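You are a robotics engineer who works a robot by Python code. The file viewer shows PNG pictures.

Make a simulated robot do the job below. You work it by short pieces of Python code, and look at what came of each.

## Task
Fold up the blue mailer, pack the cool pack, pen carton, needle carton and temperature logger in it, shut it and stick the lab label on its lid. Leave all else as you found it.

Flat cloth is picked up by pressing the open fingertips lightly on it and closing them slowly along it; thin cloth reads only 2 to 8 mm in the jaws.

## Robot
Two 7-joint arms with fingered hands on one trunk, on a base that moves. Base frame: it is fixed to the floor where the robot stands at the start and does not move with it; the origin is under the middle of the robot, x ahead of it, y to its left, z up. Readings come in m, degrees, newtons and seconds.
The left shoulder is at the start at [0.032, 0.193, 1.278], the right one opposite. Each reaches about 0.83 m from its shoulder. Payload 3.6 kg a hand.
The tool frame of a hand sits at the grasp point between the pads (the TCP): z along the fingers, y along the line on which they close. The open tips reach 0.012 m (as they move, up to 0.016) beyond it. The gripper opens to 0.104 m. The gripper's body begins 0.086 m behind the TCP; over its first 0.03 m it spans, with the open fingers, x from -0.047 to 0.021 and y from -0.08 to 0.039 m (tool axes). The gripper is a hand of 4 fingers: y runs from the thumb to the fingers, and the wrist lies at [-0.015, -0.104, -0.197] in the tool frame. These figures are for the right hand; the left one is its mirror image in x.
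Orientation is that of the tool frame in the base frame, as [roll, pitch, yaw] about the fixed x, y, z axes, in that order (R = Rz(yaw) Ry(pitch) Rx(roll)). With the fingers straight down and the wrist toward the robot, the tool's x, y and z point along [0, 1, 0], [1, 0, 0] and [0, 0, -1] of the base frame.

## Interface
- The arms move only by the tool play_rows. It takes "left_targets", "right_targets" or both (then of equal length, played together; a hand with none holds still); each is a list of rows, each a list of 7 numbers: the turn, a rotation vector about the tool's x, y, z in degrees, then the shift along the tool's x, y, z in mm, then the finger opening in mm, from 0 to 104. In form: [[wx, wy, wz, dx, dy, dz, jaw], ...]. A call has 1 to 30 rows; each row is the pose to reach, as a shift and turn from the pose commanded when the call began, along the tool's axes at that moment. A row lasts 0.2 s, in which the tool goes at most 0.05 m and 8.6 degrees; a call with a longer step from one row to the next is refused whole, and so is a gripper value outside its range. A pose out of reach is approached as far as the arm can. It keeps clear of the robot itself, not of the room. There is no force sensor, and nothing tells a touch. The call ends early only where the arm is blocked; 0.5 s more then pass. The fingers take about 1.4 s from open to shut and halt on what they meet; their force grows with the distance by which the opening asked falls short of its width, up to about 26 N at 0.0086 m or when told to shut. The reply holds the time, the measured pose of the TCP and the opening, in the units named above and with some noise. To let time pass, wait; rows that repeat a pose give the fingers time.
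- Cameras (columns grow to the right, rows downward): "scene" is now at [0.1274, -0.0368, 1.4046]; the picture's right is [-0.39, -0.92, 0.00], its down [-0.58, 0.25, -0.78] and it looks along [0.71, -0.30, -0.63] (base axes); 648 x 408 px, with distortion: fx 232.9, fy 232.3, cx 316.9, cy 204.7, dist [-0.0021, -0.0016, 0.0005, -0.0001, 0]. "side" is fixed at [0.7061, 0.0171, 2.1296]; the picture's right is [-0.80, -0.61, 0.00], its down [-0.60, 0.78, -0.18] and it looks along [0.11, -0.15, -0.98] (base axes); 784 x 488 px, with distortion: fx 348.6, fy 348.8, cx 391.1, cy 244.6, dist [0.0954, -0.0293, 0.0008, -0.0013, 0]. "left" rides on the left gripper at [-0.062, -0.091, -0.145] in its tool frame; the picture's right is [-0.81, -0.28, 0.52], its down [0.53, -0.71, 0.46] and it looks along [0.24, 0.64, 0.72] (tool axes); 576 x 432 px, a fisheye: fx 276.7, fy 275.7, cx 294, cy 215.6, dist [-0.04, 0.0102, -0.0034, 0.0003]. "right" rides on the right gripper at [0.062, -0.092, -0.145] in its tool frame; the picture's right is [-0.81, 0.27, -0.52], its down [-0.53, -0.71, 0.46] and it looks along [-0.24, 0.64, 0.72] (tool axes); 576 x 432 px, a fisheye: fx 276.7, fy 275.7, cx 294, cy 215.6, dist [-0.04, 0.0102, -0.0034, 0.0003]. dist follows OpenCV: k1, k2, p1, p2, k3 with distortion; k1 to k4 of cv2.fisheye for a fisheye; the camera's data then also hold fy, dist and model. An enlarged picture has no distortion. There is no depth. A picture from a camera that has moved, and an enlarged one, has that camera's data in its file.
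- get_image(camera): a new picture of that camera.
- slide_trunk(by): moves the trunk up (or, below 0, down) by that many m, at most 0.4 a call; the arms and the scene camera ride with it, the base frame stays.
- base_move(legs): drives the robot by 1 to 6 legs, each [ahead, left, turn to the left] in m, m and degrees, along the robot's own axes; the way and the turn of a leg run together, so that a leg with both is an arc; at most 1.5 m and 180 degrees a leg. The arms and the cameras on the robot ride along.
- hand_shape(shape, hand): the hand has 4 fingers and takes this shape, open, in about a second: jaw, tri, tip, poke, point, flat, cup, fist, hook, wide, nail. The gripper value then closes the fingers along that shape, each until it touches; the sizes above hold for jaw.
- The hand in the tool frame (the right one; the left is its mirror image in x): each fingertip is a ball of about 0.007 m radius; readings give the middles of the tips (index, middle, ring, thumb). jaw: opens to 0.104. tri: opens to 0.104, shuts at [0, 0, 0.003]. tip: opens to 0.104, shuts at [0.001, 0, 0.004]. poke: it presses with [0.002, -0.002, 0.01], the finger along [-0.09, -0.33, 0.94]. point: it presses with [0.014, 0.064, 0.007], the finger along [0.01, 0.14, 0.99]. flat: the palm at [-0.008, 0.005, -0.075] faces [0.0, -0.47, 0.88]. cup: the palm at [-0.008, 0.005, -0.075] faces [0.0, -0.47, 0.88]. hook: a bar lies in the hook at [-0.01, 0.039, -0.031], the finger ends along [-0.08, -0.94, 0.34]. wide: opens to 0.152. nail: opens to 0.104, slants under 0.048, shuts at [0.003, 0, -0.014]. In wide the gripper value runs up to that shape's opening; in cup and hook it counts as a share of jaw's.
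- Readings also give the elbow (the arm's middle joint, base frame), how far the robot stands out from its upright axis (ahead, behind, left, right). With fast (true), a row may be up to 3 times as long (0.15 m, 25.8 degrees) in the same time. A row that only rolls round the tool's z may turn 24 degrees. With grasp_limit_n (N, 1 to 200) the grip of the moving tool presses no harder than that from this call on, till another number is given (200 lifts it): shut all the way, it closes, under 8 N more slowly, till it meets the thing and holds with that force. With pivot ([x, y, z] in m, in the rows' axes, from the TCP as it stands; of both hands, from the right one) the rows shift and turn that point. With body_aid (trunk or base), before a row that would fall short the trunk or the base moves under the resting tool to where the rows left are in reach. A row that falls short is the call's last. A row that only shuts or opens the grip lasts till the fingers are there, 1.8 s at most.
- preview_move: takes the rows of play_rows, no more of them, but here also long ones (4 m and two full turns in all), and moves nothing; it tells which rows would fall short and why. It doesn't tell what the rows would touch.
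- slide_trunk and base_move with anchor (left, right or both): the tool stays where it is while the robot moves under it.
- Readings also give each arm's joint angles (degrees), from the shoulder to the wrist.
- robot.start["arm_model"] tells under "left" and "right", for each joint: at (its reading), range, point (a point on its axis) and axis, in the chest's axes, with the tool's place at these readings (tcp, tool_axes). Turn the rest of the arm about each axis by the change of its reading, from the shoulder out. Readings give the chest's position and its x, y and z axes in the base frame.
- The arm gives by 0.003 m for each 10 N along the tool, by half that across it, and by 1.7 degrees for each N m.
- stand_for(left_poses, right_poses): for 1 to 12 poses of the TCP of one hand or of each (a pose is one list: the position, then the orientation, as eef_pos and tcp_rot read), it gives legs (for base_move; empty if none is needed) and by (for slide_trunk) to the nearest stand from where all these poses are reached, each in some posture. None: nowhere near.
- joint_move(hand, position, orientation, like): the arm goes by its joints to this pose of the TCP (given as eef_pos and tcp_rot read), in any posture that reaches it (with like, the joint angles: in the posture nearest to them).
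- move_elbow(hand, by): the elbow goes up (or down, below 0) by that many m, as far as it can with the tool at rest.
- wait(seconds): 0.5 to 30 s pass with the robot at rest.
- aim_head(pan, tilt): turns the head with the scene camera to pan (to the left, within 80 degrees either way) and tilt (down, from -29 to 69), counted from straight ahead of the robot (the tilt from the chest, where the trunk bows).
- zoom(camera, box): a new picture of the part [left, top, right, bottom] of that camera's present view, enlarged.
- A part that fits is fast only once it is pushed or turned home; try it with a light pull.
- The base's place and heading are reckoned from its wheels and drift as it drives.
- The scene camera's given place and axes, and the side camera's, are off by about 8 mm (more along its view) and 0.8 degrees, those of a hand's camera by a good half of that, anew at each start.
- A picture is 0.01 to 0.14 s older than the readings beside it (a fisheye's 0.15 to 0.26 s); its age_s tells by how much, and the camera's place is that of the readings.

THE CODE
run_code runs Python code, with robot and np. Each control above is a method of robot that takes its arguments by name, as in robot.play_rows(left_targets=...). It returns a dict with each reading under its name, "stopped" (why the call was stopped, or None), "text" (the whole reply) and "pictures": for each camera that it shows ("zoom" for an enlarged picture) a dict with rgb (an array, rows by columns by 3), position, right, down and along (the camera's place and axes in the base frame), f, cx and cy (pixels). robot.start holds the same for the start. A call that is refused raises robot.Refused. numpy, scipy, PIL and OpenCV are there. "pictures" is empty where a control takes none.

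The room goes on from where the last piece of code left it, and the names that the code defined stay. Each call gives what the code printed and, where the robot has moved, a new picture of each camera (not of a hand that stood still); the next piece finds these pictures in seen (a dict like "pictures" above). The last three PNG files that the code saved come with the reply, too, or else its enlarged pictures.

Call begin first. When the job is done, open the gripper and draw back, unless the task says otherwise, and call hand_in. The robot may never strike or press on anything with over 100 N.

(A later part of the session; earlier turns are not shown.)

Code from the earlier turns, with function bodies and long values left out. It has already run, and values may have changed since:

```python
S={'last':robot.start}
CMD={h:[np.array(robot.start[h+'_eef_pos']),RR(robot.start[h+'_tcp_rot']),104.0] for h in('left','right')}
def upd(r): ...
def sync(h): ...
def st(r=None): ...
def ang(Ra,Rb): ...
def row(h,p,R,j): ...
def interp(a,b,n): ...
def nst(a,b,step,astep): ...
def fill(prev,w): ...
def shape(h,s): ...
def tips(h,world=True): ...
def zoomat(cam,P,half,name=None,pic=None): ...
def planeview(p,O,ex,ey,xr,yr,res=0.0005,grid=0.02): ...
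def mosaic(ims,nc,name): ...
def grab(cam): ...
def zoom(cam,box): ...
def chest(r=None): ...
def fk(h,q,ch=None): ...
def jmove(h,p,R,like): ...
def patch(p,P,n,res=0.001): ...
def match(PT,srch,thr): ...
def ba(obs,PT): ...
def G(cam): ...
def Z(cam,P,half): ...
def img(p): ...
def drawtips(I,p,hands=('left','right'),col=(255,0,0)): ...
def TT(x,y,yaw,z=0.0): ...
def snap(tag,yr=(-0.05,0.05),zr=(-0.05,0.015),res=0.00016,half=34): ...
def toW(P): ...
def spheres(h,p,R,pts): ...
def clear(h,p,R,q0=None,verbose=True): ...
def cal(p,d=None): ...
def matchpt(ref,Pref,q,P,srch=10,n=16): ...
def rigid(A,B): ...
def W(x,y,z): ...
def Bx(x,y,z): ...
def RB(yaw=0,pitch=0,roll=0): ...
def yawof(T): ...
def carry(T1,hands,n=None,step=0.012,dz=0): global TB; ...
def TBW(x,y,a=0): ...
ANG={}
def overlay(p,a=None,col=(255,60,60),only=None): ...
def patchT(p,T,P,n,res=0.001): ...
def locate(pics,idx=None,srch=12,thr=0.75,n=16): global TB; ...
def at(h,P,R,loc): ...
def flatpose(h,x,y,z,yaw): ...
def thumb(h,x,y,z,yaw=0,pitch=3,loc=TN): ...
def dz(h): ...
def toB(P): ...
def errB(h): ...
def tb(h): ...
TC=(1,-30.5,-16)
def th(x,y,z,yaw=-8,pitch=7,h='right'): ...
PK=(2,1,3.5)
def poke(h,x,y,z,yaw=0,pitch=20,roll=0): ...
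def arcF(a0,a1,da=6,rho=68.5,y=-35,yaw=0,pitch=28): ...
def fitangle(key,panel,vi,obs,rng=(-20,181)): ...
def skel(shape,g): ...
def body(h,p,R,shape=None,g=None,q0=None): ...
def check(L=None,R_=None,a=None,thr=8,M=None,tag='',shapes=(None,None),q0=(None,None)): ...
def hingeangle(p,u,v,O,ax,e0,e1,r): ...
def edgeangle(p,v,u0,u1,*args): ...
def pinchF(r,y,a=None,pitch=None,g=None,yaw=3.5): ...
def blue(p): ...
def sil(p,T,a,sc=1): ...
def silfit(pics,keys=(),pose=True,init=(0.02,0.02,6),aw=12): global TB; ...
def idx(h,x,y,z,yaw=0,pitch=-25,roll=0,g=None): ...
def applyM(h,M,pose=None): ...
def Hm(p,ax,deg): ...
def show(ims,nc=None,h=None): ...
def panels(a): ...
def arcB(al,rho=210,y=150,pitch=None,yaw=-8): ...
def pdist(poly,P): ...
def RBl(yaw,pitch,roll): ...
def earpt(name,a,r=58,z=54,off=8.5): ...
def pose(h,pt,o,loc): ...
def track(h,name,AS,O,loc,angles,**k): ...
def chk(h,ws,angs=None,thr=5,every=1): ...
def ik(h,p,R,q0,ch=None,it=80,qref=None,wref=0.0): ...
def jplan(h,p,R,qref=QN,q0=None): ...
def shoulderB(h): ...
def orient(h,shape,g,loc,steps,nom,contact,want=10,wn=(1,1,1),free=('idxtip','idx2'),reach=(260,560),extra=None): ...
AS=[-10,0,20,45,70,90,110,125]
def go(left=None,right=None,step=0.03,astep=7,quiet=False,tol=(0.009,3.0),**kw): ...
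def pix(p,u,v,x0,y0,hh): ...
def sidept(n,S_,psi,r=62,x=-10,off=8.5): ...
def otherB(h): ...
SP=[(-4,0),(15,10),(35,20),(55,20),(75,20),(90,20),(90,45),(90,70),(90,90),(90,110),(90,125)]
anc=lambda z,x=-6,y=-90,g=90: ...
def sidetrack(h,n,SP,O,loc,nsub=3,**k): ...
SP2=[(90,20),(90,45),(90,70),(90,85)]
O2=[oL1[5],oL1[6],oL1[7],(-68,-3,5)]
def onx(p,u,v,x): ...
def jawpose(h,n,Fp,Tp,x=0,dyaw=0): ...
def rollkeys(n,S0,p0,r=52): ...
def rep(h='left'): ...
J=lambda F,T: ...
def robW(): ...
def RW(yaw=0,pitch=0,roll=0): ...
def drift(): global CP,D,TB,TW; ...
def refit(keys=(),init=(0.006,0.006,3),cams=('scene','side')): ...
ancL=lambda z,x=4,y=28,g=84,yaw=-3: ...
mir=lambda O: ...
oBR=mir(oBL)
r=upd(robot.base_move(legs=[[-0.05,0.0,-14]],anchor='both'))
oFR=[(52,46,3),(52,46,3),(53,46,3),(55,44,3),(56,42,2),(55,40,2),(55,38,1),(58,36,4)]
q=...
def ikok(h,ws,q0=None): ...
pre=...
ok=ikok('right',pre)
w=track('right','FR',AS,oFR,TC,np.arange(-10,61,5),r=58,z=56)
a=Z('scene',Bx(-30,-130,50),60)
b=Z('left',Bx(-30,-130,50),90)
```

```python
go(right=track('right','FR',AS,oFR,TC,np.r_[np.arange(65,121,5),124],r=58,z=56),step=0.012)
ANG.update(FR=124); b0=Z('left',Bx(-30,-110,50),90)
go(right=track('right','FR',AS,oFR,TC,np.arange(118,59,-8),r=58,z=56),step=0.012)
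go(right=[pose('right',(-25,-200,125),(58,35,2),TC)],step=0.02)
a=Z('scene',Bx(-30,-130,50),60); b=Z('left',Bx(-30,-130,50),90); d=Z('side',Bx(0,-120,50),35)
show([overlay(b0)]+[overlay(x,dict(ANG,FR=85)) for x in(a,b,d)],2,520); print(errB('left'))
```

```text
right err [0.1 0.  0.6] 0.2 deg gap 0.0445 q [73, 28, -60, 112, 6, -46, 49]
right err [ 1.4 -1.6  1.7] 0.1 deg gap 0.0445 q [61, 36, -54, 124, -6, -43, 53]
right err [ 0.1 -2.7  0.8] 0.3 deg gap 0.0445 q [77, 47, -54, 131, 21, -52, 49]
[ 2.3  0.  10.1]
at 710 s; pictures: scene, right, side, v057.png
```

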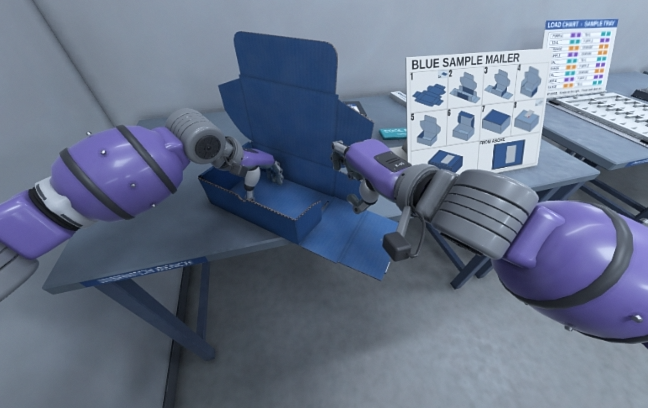

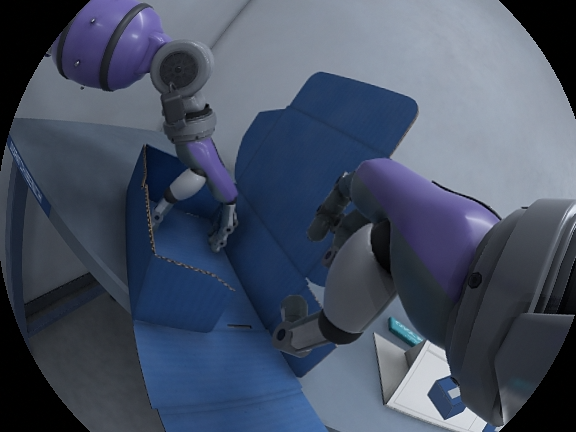

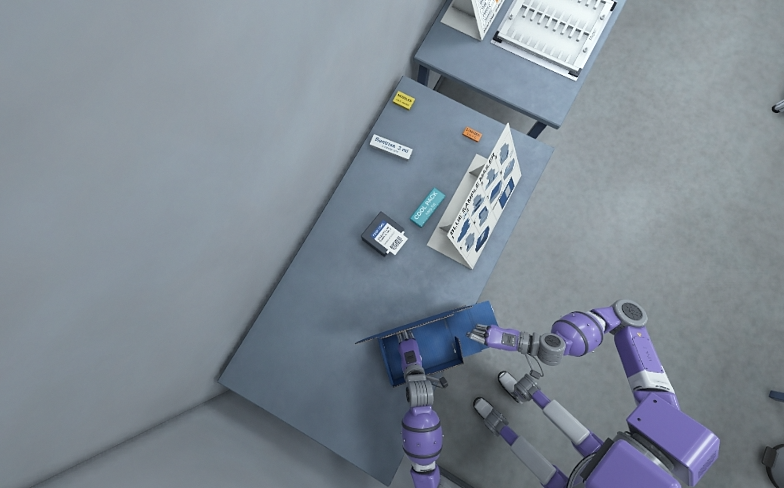

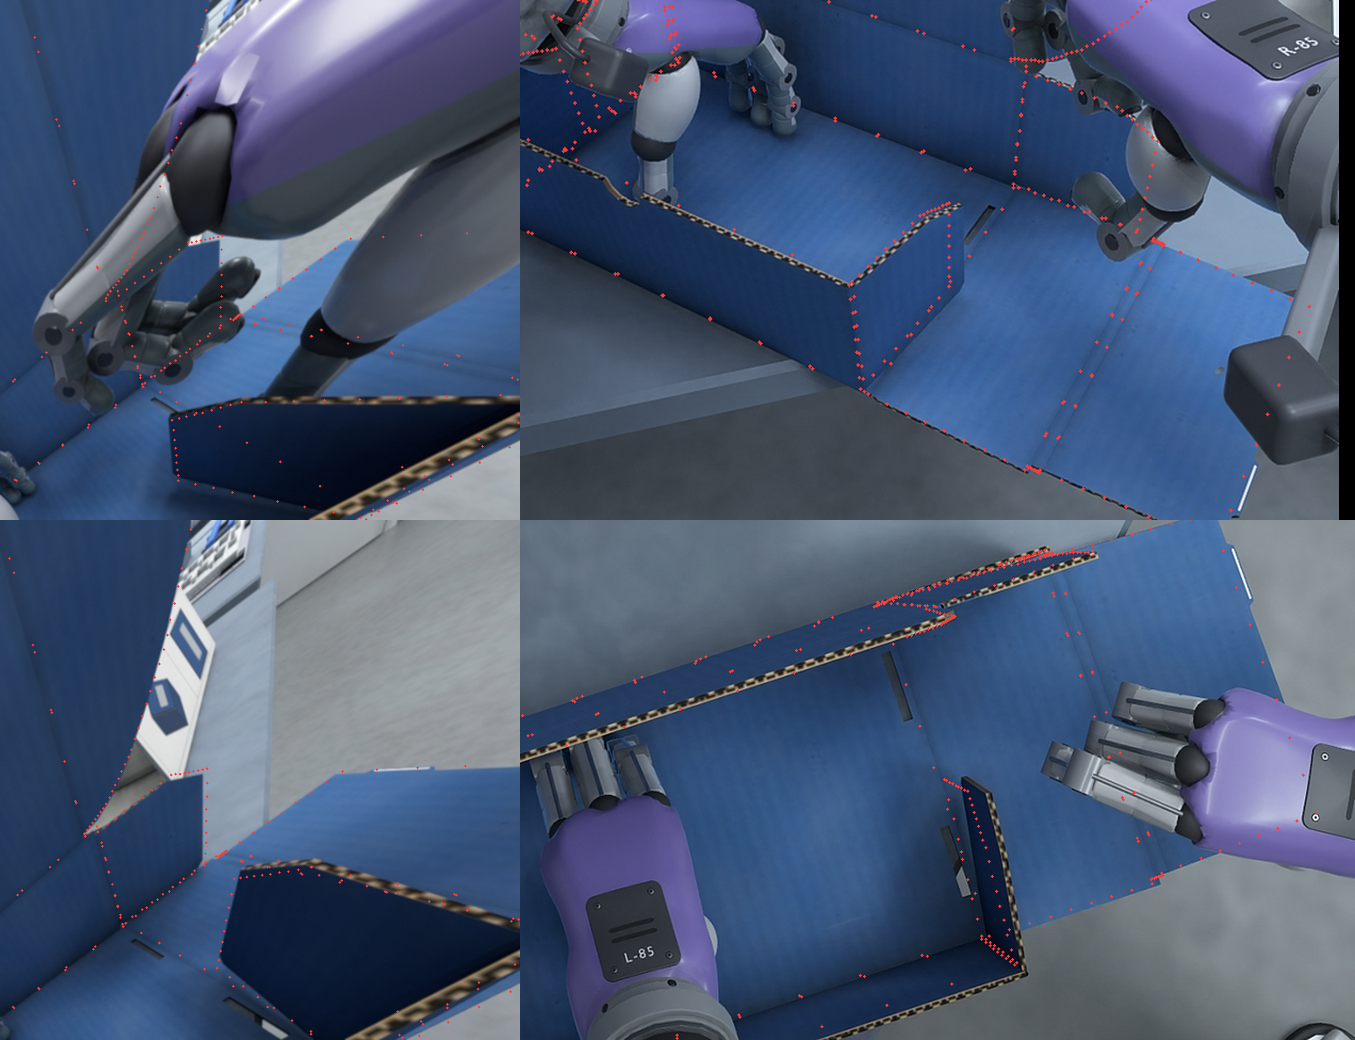

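```python
go(right=[pose('right',(-25,-175,70),(55,42,2),TC)]+track('right','FR',AS,oFR,TC,np.r_[np.arange(70,131,6),132],r=58,z=56),step=0.015)
go(right=track('right','FR',AS,oFR,TC,np.arange(124,67,-8),r=58,z=56),step=0.012)
go(right=[pose('right',(-15,-210,125),(58,30,2),TC)],step=0.02)
ANG.update(FR=88)
d=Z('side',Bx(0,-120,50),35); a=Z('scene',Bx(-30,-130,50),60)
shape('right','poke')
q=(None,None)
for a_,w in zip(AS,track('right','BR',AS,oBR,PK,AS,r=62,z=44)): q=check(None,w,dict(ANG,BR=max(a_,0)),thr=5,q0=q,tag=a_)
preB=[poke('right',20,-260,90,50,15,10),poke('right',105,-262,60,47,13,13),poke('right',112,-225,46,47,13,13),poke('right',108,-185,44,47,13,13)]
chk('right',preB,thr=10); print(ikok('right',preB))
show([overlay(a),overlay(d)],2,560)
```

```text
right err [ 0.9 -0.4  0.1] 0.1 deg gap 0.0446 q [74, 26, -61, 112, 6, -47, 49]
right err [0.8 0.1 2.1] 0.4 deg gap 0.0442 q [63, 36, -55, 122, -4, -43, 53]
right err [ 0.5 -2.   0.8] 0.2 deg gap 0.0442 q [82, 49, -55, 130, 29, -54, 46]
-10 R q=[88, 44, -60, 99, 53, -49, 34] |BR:thb2 4
0 R q=[86, 45, -59, 103, 51, -47, 37] |BR:idxtip -1,idx2 0
20 R q=[80, 48, -57, 107, 48, -40, 41] |BR:idxtip -1,idx2 0
45 R q=[72, 46, -54, 114, 31, -41, 53] |BR:idxtip 0,idx2 0
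70 R q=[67, 42, -51, 116, 20, -41, 58] |BR:idxtip 1,idx2 1
90 R q=[63, 37, -50, 116, 10, -42, 61] |BR:idxtip 1,idx2 2
110 R q=[62, 31, -50, 114, 0, -43, 60] |BR:idxtip 2,idx2 3
125 R q=[63, 29, -51, 111, -2, -41, 59] |FR:thb2 -1,thb1 1 |BR:idxtip 3,idx2 3
0 R q=[82, 62, -54, 128, 51, -53, 43]
1 R q=[85, 57, -56, 107, 63, -46, 28]
2 R q=[86, 50, -58, 101, 59, -47, 29]
3 R q=[87, 43, -59, 98, 54, -49, 32] |BR:thb2 7
True
at 719 s; pictures: scene, right, side, v058.png
```

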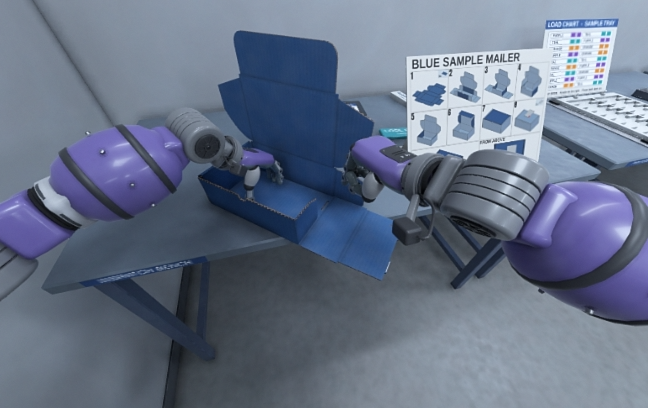

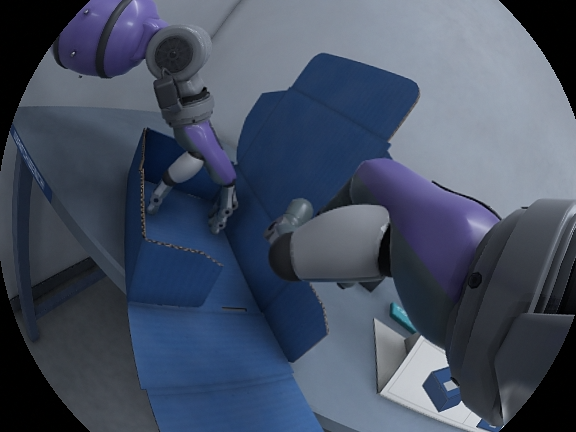

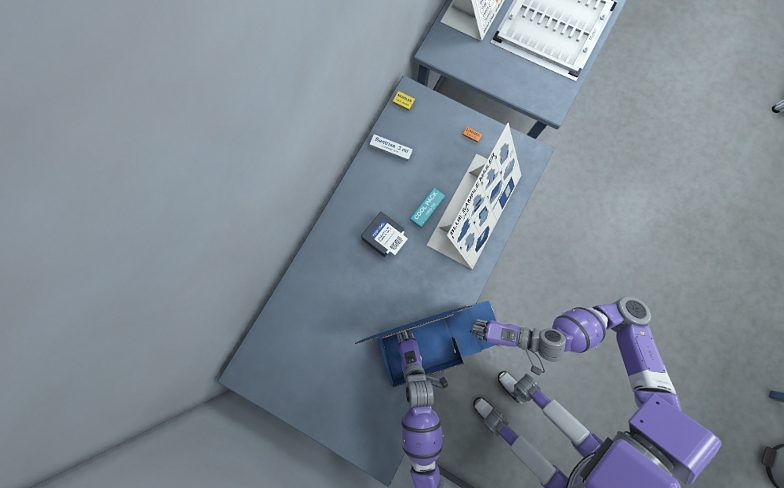

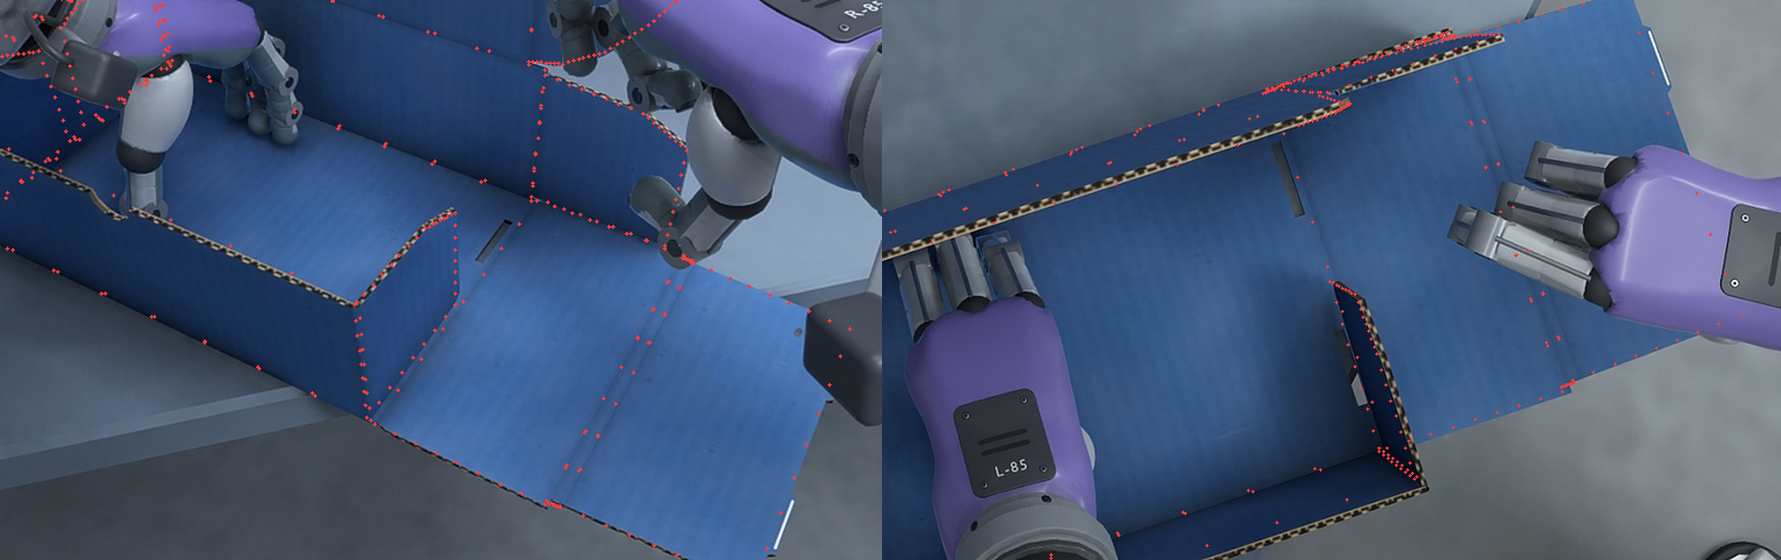

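```python
oBR[-1]=(56,30,16); oBR[-2]=(48,33,19)
q=(None,None)
for a_,w in zip((90,110,125,131),track('right','BR',AS,oBR,PK,(90,110,125,131),r=62,z=46)): q=check(None,w,dict(ANG,BR=max(a_,0)),thr=6,q0=q,tag=a_)
go(right=preB,step=0.025)
go(right=track('right','BR',AS,oBR,PK,np.arange(-10,61,5),r=62,z=44),step=0.012)
ANG.update(BR=60,B=90,lid=1)
d=Z('side',Bx(0,-120,50),35); b=Z('left',Bx(40,-130,50),80)
show([overlay(b),overlay(d)],2,560); print(errB('left'))
```

```text
90 R q=[65, 37, -52, 116, 9, -42, 62] |BR:idxtip 1,idx2 2
110 R q=[72, 38, -58, 110, 17, -35, 55] |BR:idx2 2,idxtip 2,idx1 4
125 R q=[84, 38, -67, 104, 31, -31, 47] |BR:ring1 -1,mid1 -1,idx2 1
131 R q=[84, 37, -67, 103, 32, -30, 46] |BR:ring1 -2,mid1 -1,idx2 1 |DR:palm 5
right err [ 0.1 -0.2  0.2] 0.3 deg gap 0.0001 q [87, 43, -58, 98, 55, -49, 31]
right err [ 0.1 -1.   0.3] 0.5 deg gap 0.0001 q [68, 43, -50, 116, 26, -41, 54]
[ 2.  -0.1 10.5]
at 725 s; pictures: scene, right, side, v059.png
```

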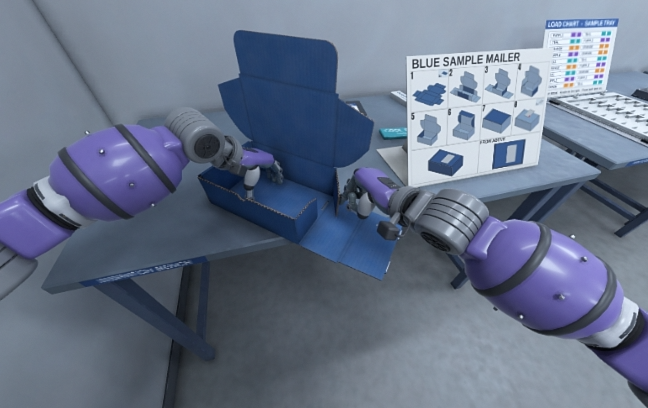

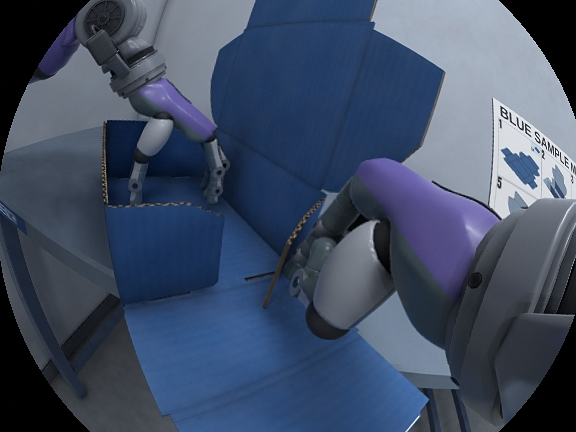

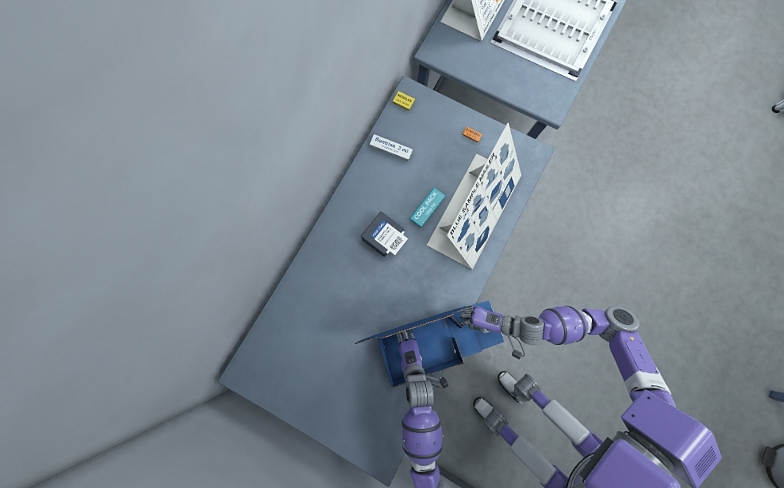

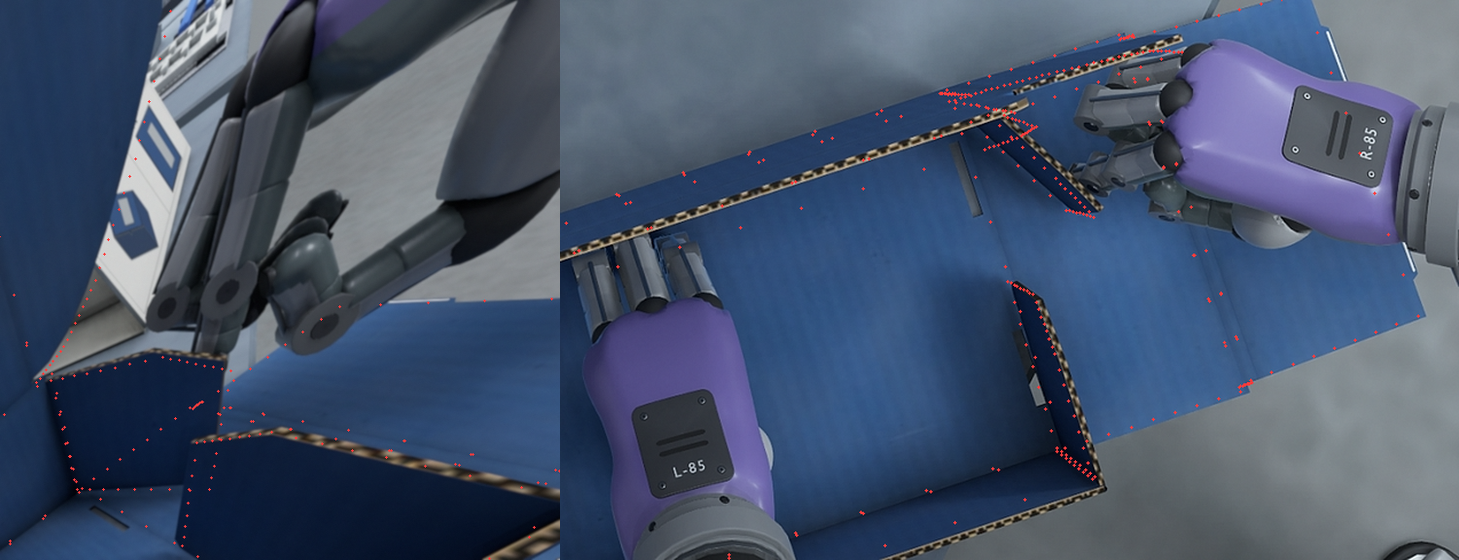

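```python
ANG.update(B=87,lid=3)
oBR[-1]=(46,37,19); oBR[-2]=(43,35,20)
q=(None,None)
for a_,w in zip((110,125,130),track('right','BR',AS,oBR,PK,(110,125,130),r=62,z=47)): q=check(None,w,dict(ANG,BR=max(a_,0)),thr=6,q0=q,tag=a_)
go(right=track('right','BR',AS,oBR,PK,np.arange(65,131,5),r=62,z=47),step=0.012)
ANG.update(BR=130); b0=Z('left',Bx(30,-110,50),90)
go(right=track('right','BR',AS,oBR,PK,np.arange(122,59,-8),r=62,z=47),step=0.012)
go(right=[poke('right',10,-200,110,50,25,15)],step=0.02)
ANG.update(BR=88)
a=Z('scene',Bx(0,-130,50),60); b=Z('left',Bx(10,-130,50),90); d=Z('side',Bx(0,-120,50),35)
show([overlay(b0)]+[overlay(x) for x in(a,b,d)],2,520); print(errB('left'))
```

```text
110 R q=[65, 33, -50, 112, 10, -39, 54] |BR:idx2 2,idxtip 2,idx1 5
125 R q=[67, 32, -52, 108, 11, -34, 52] |FR:thb2 4,thb1 6 |BR:idx2 3,idxtip 3,mid1 5
130 R q=[67, 31, -52, 107, 12, -34, 52] |FR:thb1 4,thb2 6 |BR:idx2 3,idxtip 3,mid1 4
right err [ 0.5 -1.4  1.3] 0.5 deg gap 0.0001 q [68, 32, -52, 107, 12, -33, 52]
right err [-0.7 -1.4  1. ] 0.3 deg gap 0.0001 q [66, 42, -49, 116, 24, -42, 54]
right err [ 0.3 -1.4  1.4] 0.5 deg gap 0.0001 q [78, 54, -51, 127, 41, -48, 48]
[ 2.2 -0.2 10. ]
at 732 s; pictures: scene, right, side, v060.png
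```

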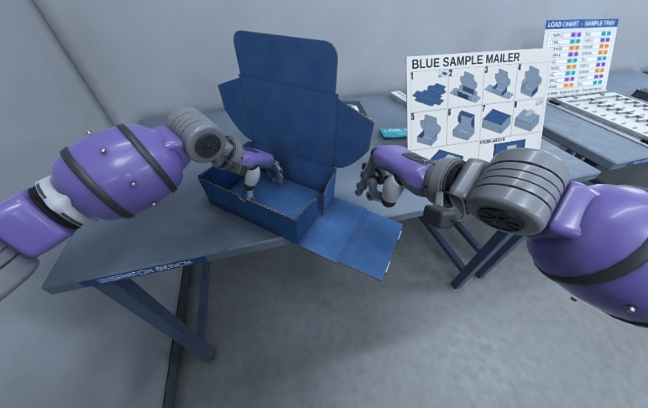

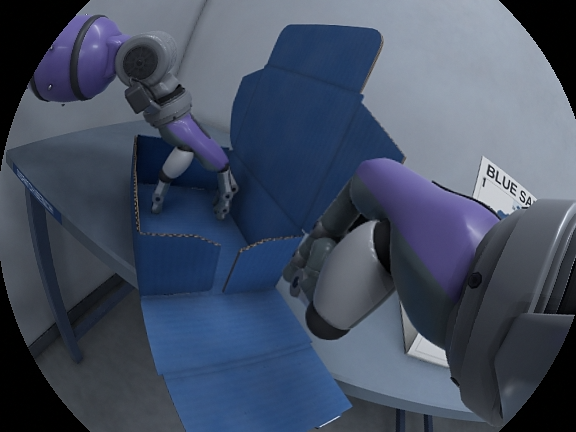

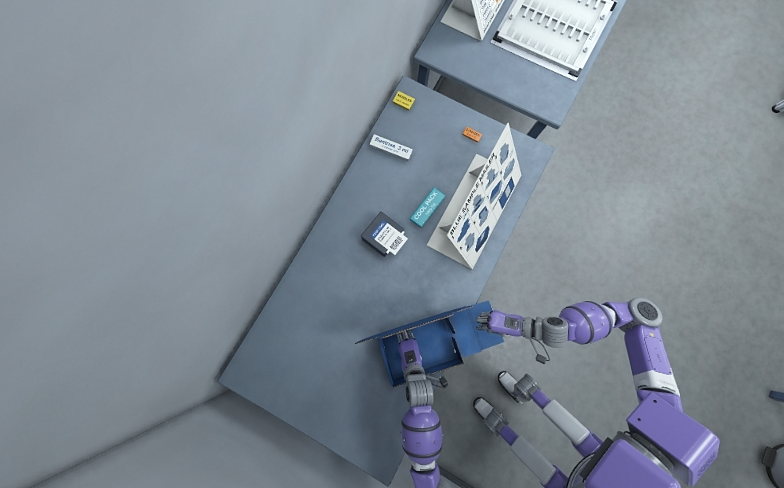

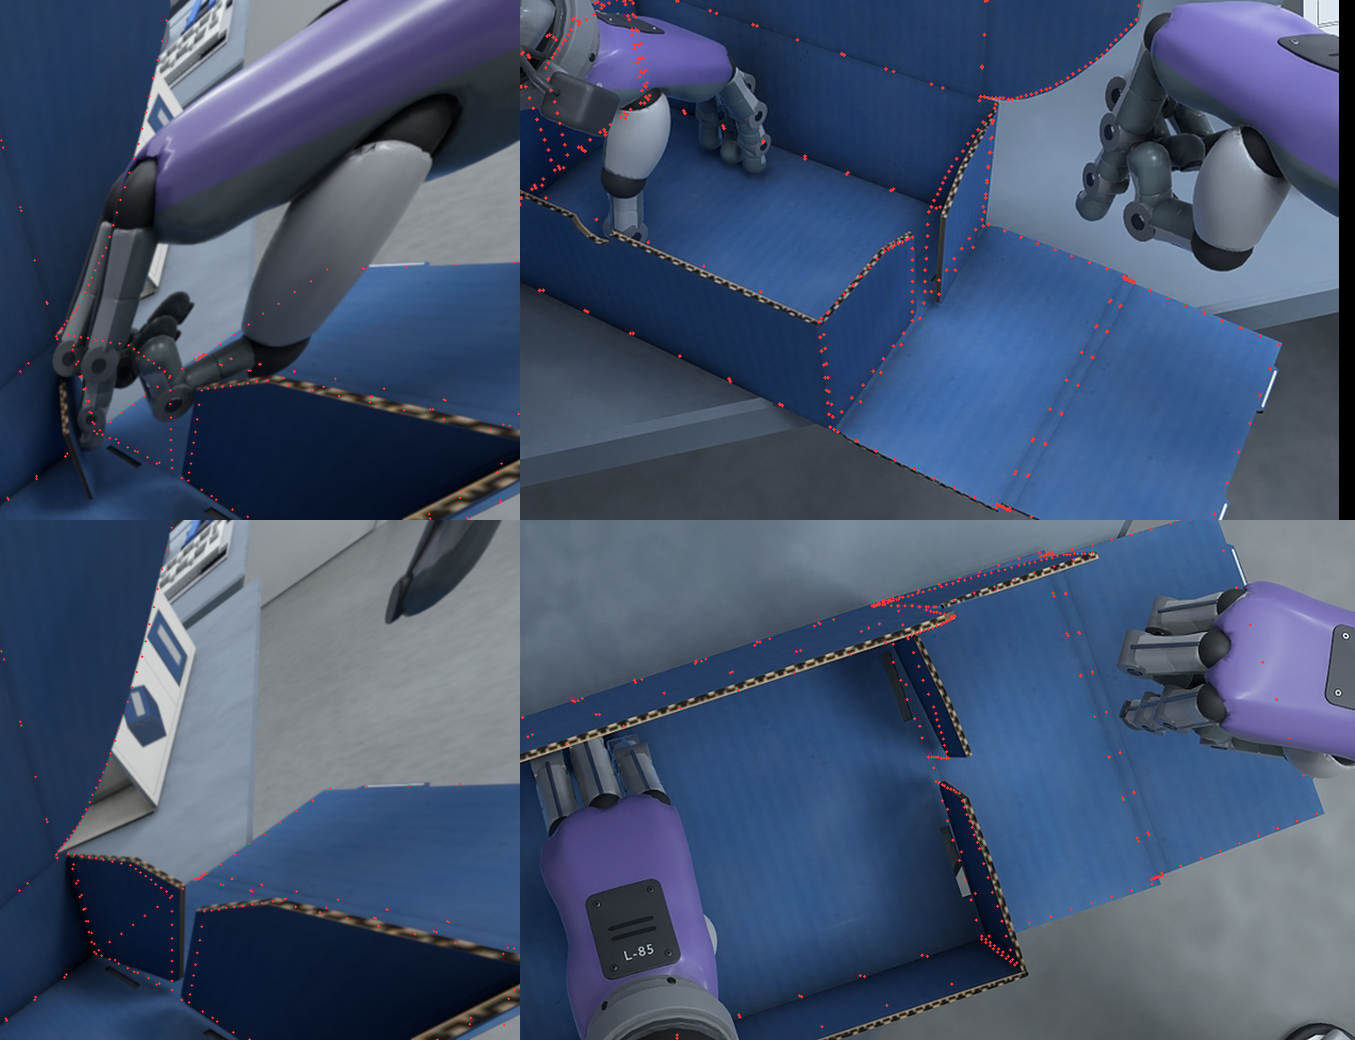

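```python
ANG.update(BR=84)
anc2=lambda z:ancL(z,x=-4,y=70,g=88,yaw=-10)
chk('left',[anc2(24),anc2(12)],thr=12)
go(left=[ancL(26)],step=0.01); go(left=[anc2(24)],step=0.015); go(left=[anc2(3)],step=0.005,tol=(0.017,4))
oR1=mir([(-74,38,0),(-74,38,0),(-74,36,2),(-76,33,4),(-76,33,4),(-74,28,4),(-73,16,3),(-71,3,4),(-68,-5,5),(-66,-19,5),(-66,-24,5)])
SPR=SP[:-1]+[(90,118)]
q=(None,[12,41,-10,117,97,-39,-57])
for (s,p_),o in zip(SPR,oR1):
    q=check(None,pose('right',sidept('R',s,p_),o,TC)[:2]+(45,),dict(ANG,SR=max(s,0),IR=p_),thr=4,shapes=(None,'nail'),q0=q,tag=(s,p_))
```

```text
0 L q=[94, 44, -60, 82, 72, -60, -5] |base:midtip 10,idxtip 10,thbtip 11
1 L q=[93, 44, -60, 82, 72, -58, -5] |base:midtip -2,idxtip -2,thbtip -1 |table:midtip 1
left err [-0.3  1.7 -1.3] 0.4 deg gap 0.0814 q [93, 41, -61, 90, 60, -63, 14]
left err [ 1.3  1.3 -1.4] 0.3 deg gap 0.0878 q [93, 43, -59, 82, 71, -61, -5]
left err [1.2 1.2 9.8] 1.0 deg gap 0.086 q [91, 43, -58, 82, 70, -58, -6]
(-4, 0) R q=[33, 38, -16, 115, 74, -33, -38] |IR:thb1 2
(15, 10) R q=[37, 39, -14, 122, 67, -40, -23] |IR:thbtip 2
(35, 20) R q=[49, 35, -17, 127, 55, -52, -8] |IR:thbtip 2
(55, 20) R q=[61, 29, -23, 124, 49, -62, -2] |IR:thbtip 2
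(75, 20) R q=[68, 21, -28, 119, 43, -64, 1] |IR:thbtip 2
(90, 20) R q=[75, 15, -33, 112, 37, -70, 4] |IR:thbtip 1
(90, 45) R q=[83, 9, -38, 100, 37, -79, 6] |IR:thbtip 1
(90, 70) R q=[89, 3, -43, 87, 36, -86, 7] |IR:thbtip 1
(90, 90) R q=[92, -1, -46, 78, 35, -89, 8] |IR:thbtip 1,thb2 3; hands: Lpalm-Ridx1 19
(90, 110) R q=[97, -8, -48, 60, 37, -93, 5] |IR:thbtip 1,thb2 2; hands: Lpalm-Ridx0 12
(90, 118) R q=[99, -10, -49, 52, 38, -94, 3] |IR:thbtip 1,thb2 2; hands: Lpalm-Ridx0 14
at 735 s; pictures: scene, left, side
```

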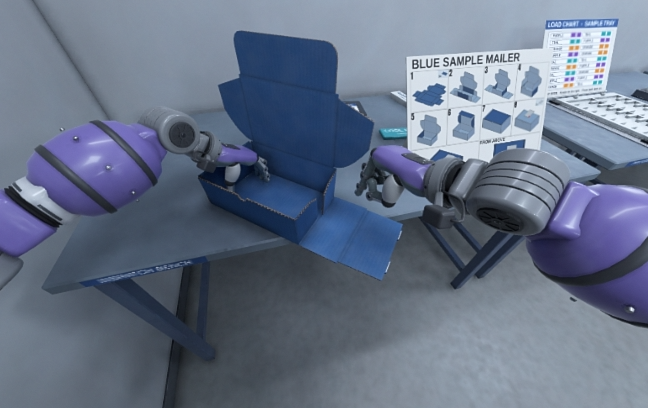

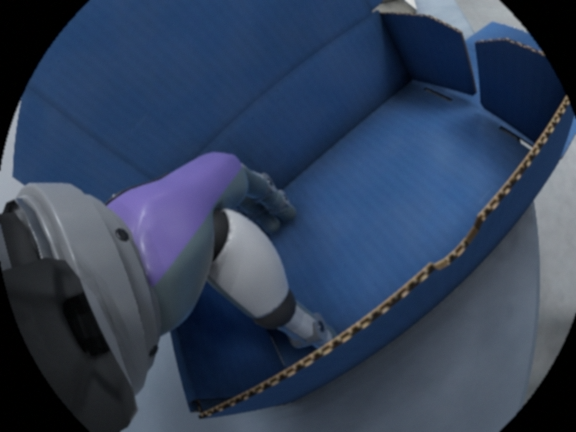

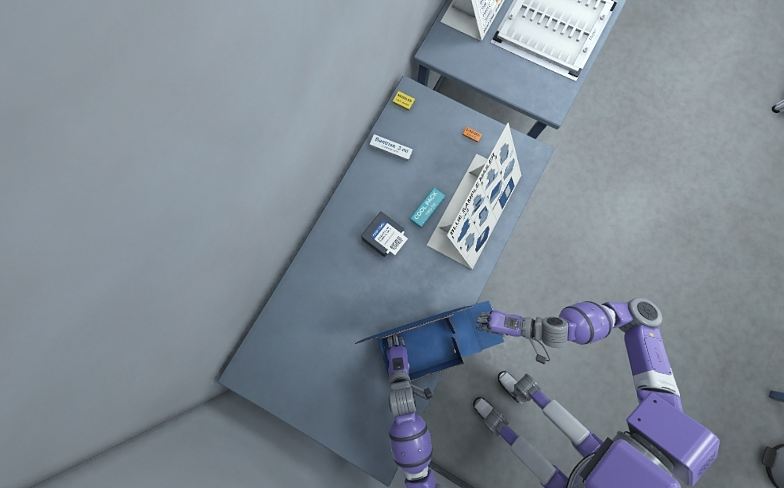

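```python
go(right=[poke('right',-10,-220,130,70,20,0)])
shape('right','nail'); go(right=[(None,None,45)],quiet=True)
pre=[pose('right',(-10,-270,110),(74,30,0),TC),pose('right',(-10,-335,40),(74,38,0),TC),pose('right',(-10,-330,-20),(74,38,0),TC)]
chk('right',pre,thr=8); ok=ikok('right',pre); print(ok); assert ok
go(right=pre)
go(right=[pose('right',(-10,-278,-15),(74,38,0),TC)],step=0.012)
w=sidetrack('right','R',SPR[:6],oR1[:6],TC,nsub=4)
go(right=w[1:],step=0.02)
ANG.update(SR=88,IR=24)
a=Z('scene',Bx(0,-130,90),80); b=Z('left',Bx(0,-130,80),100)
show([drawtips(overlay(a),a,('right',)),overlay(b)],2,590)
print(errB('left'))
```

```text
right err [-0.6 -1.6  1.1] 0.3 deg gap 0.0001 q [89, 57, -55, 129, 58, -53, 26]
0 R q=[79, 65, -55, 127, 58, -31, 17]
1 R q=[71, 78, -68, 124, 56, 2, 10]
2 R q=[64, 72, -68, 116, 53, 7, 5] |IR:idxtip 5,idx2 8
True
right err [ 0.5 -1.2  1. ] 0.4 deg gap 0.0445 q [71, 73, -76, 116, 58, 9, 2]
right err [-0.3 -1.8 -0.1] 0.5 deg gap 0.0445 q [54, 60, -50, 115, 67, -7, -14]
right err [-0.2 -0.6  1. ] 0.4 deg gap 0.0455 q [83, 24, -45, 112, 41, -61, 15]
[2.2 0.4 9.8]
at 748 s; pictures: scene, right, side, v061.png
```

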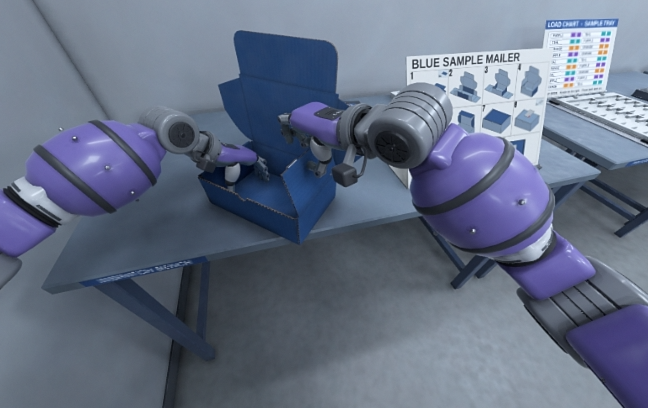

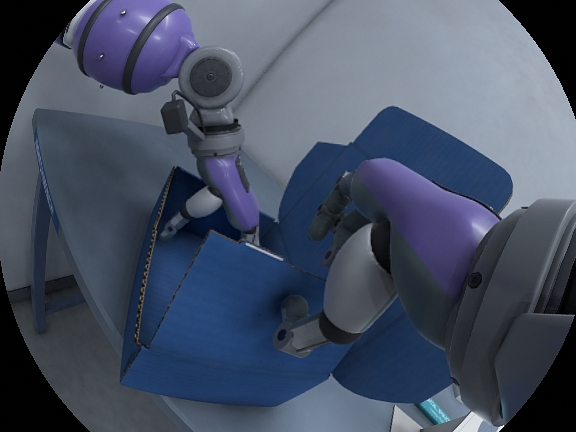

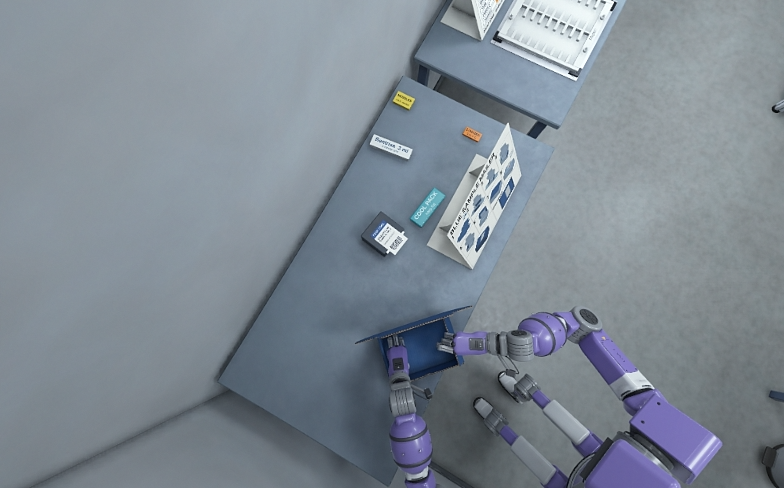

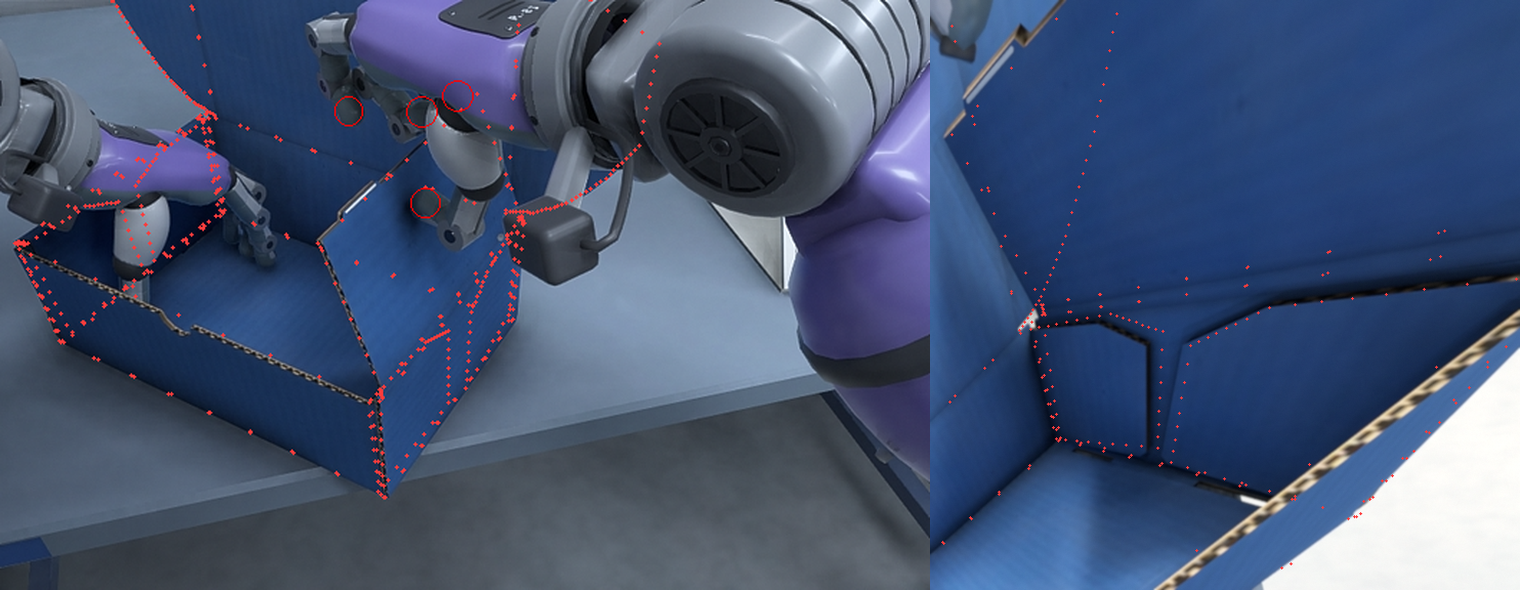

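```python
go(right=sidetrack('right','R',SP2,mir(O2),TC,nsub=4),step=0.012)
ANG.update(SR=90,IR=85)
a=Z('scene',Bx(0,-100,70),65); b=Z('right',Bx(-20,-80,80),130); c=Z('side',Bx(0,-90,80),40)
show([img(a),img(b),img(c)],3,480)
print(errB('left'))
```

```text
right err [-1.3 -0.5  2.4] 0.3 deg gap 0.0455 q [98, 5, -56, 81, 44, -83, 16]
scaled 0.9466865969108121
[2.3 0.4 9.8]
at 750 s; pictures: scene, right, side, v062.png
```

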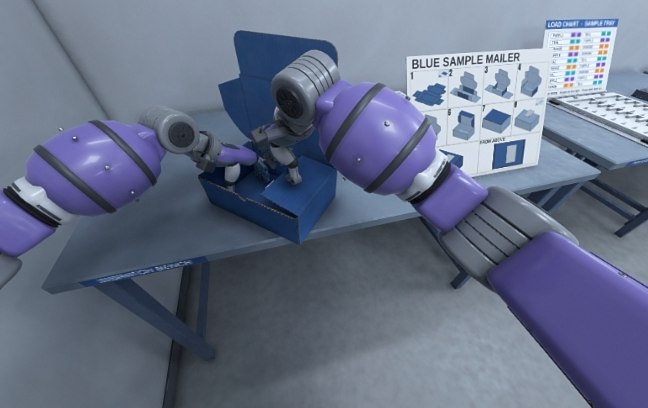

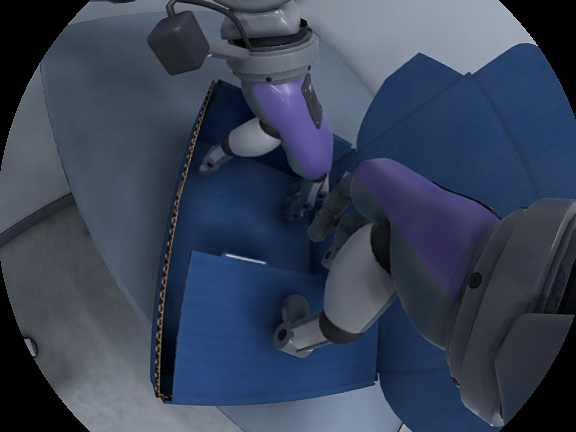

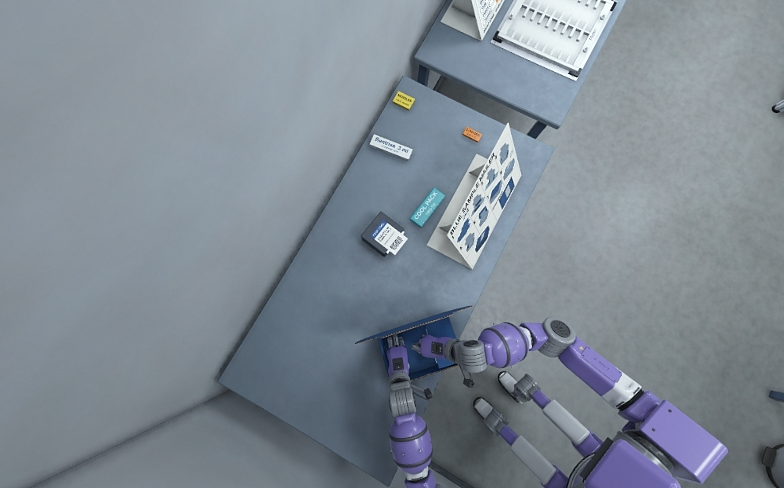

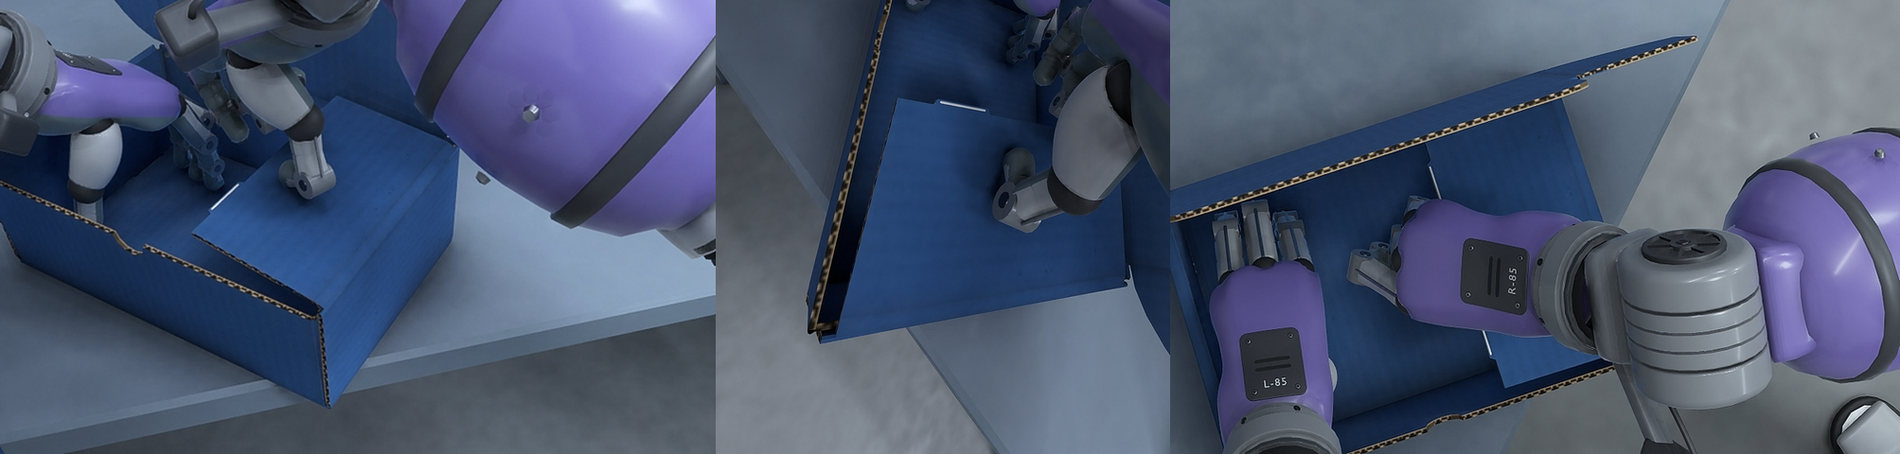

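```python
SP3=[(90,85),(90,105),(90,116)]; O3=mir([(-68,-3,5),(-66,-15,5),(-66,-21,5)])
go(right=sidetrack('right','R',SP3,O3,TC,nsub=4),step=0.008)
b=Z('left',Bx(0,-100,70),110)
SP4=[(90,116),(90,105),(90,85),(88,60),(70,50),(52,38)]; O4=mir([(-66,-21,5),(-66,-15,5),(-68,-3,5),(-72,10,4),(-74,22,4),(-74,28,4)])
go(right=sidetrack('right','R',SP4,O4,TC,nsub=3),step=0.015)
go(right=[pose('right',(-8,-210,168),(80,20,0),TC)])
shape('right','jaw')
c=Z('scene',Bx(0,-140,80),70)
ANG.update(SR=68,IR=68)
show([img(b),overlay(c)],2,600)
```

```text
right err [-0.  -0.8  1.1] 0.2 deg gap 0.0456 q [106, -3, -66, 57, 55, -86, 12]
right err [0.8 0.5 0. ] 0.4 deg gap 0.0456 q [84, 44, -52, 122, 47, -51, 22]
right err [ 0.2 -0.7  3.3] 0.2 deg gap 0.0456 q [94, 46, -52, 117, 72, -57, 9]
at 759 s; pictures: scene, right, side, v063.png
```

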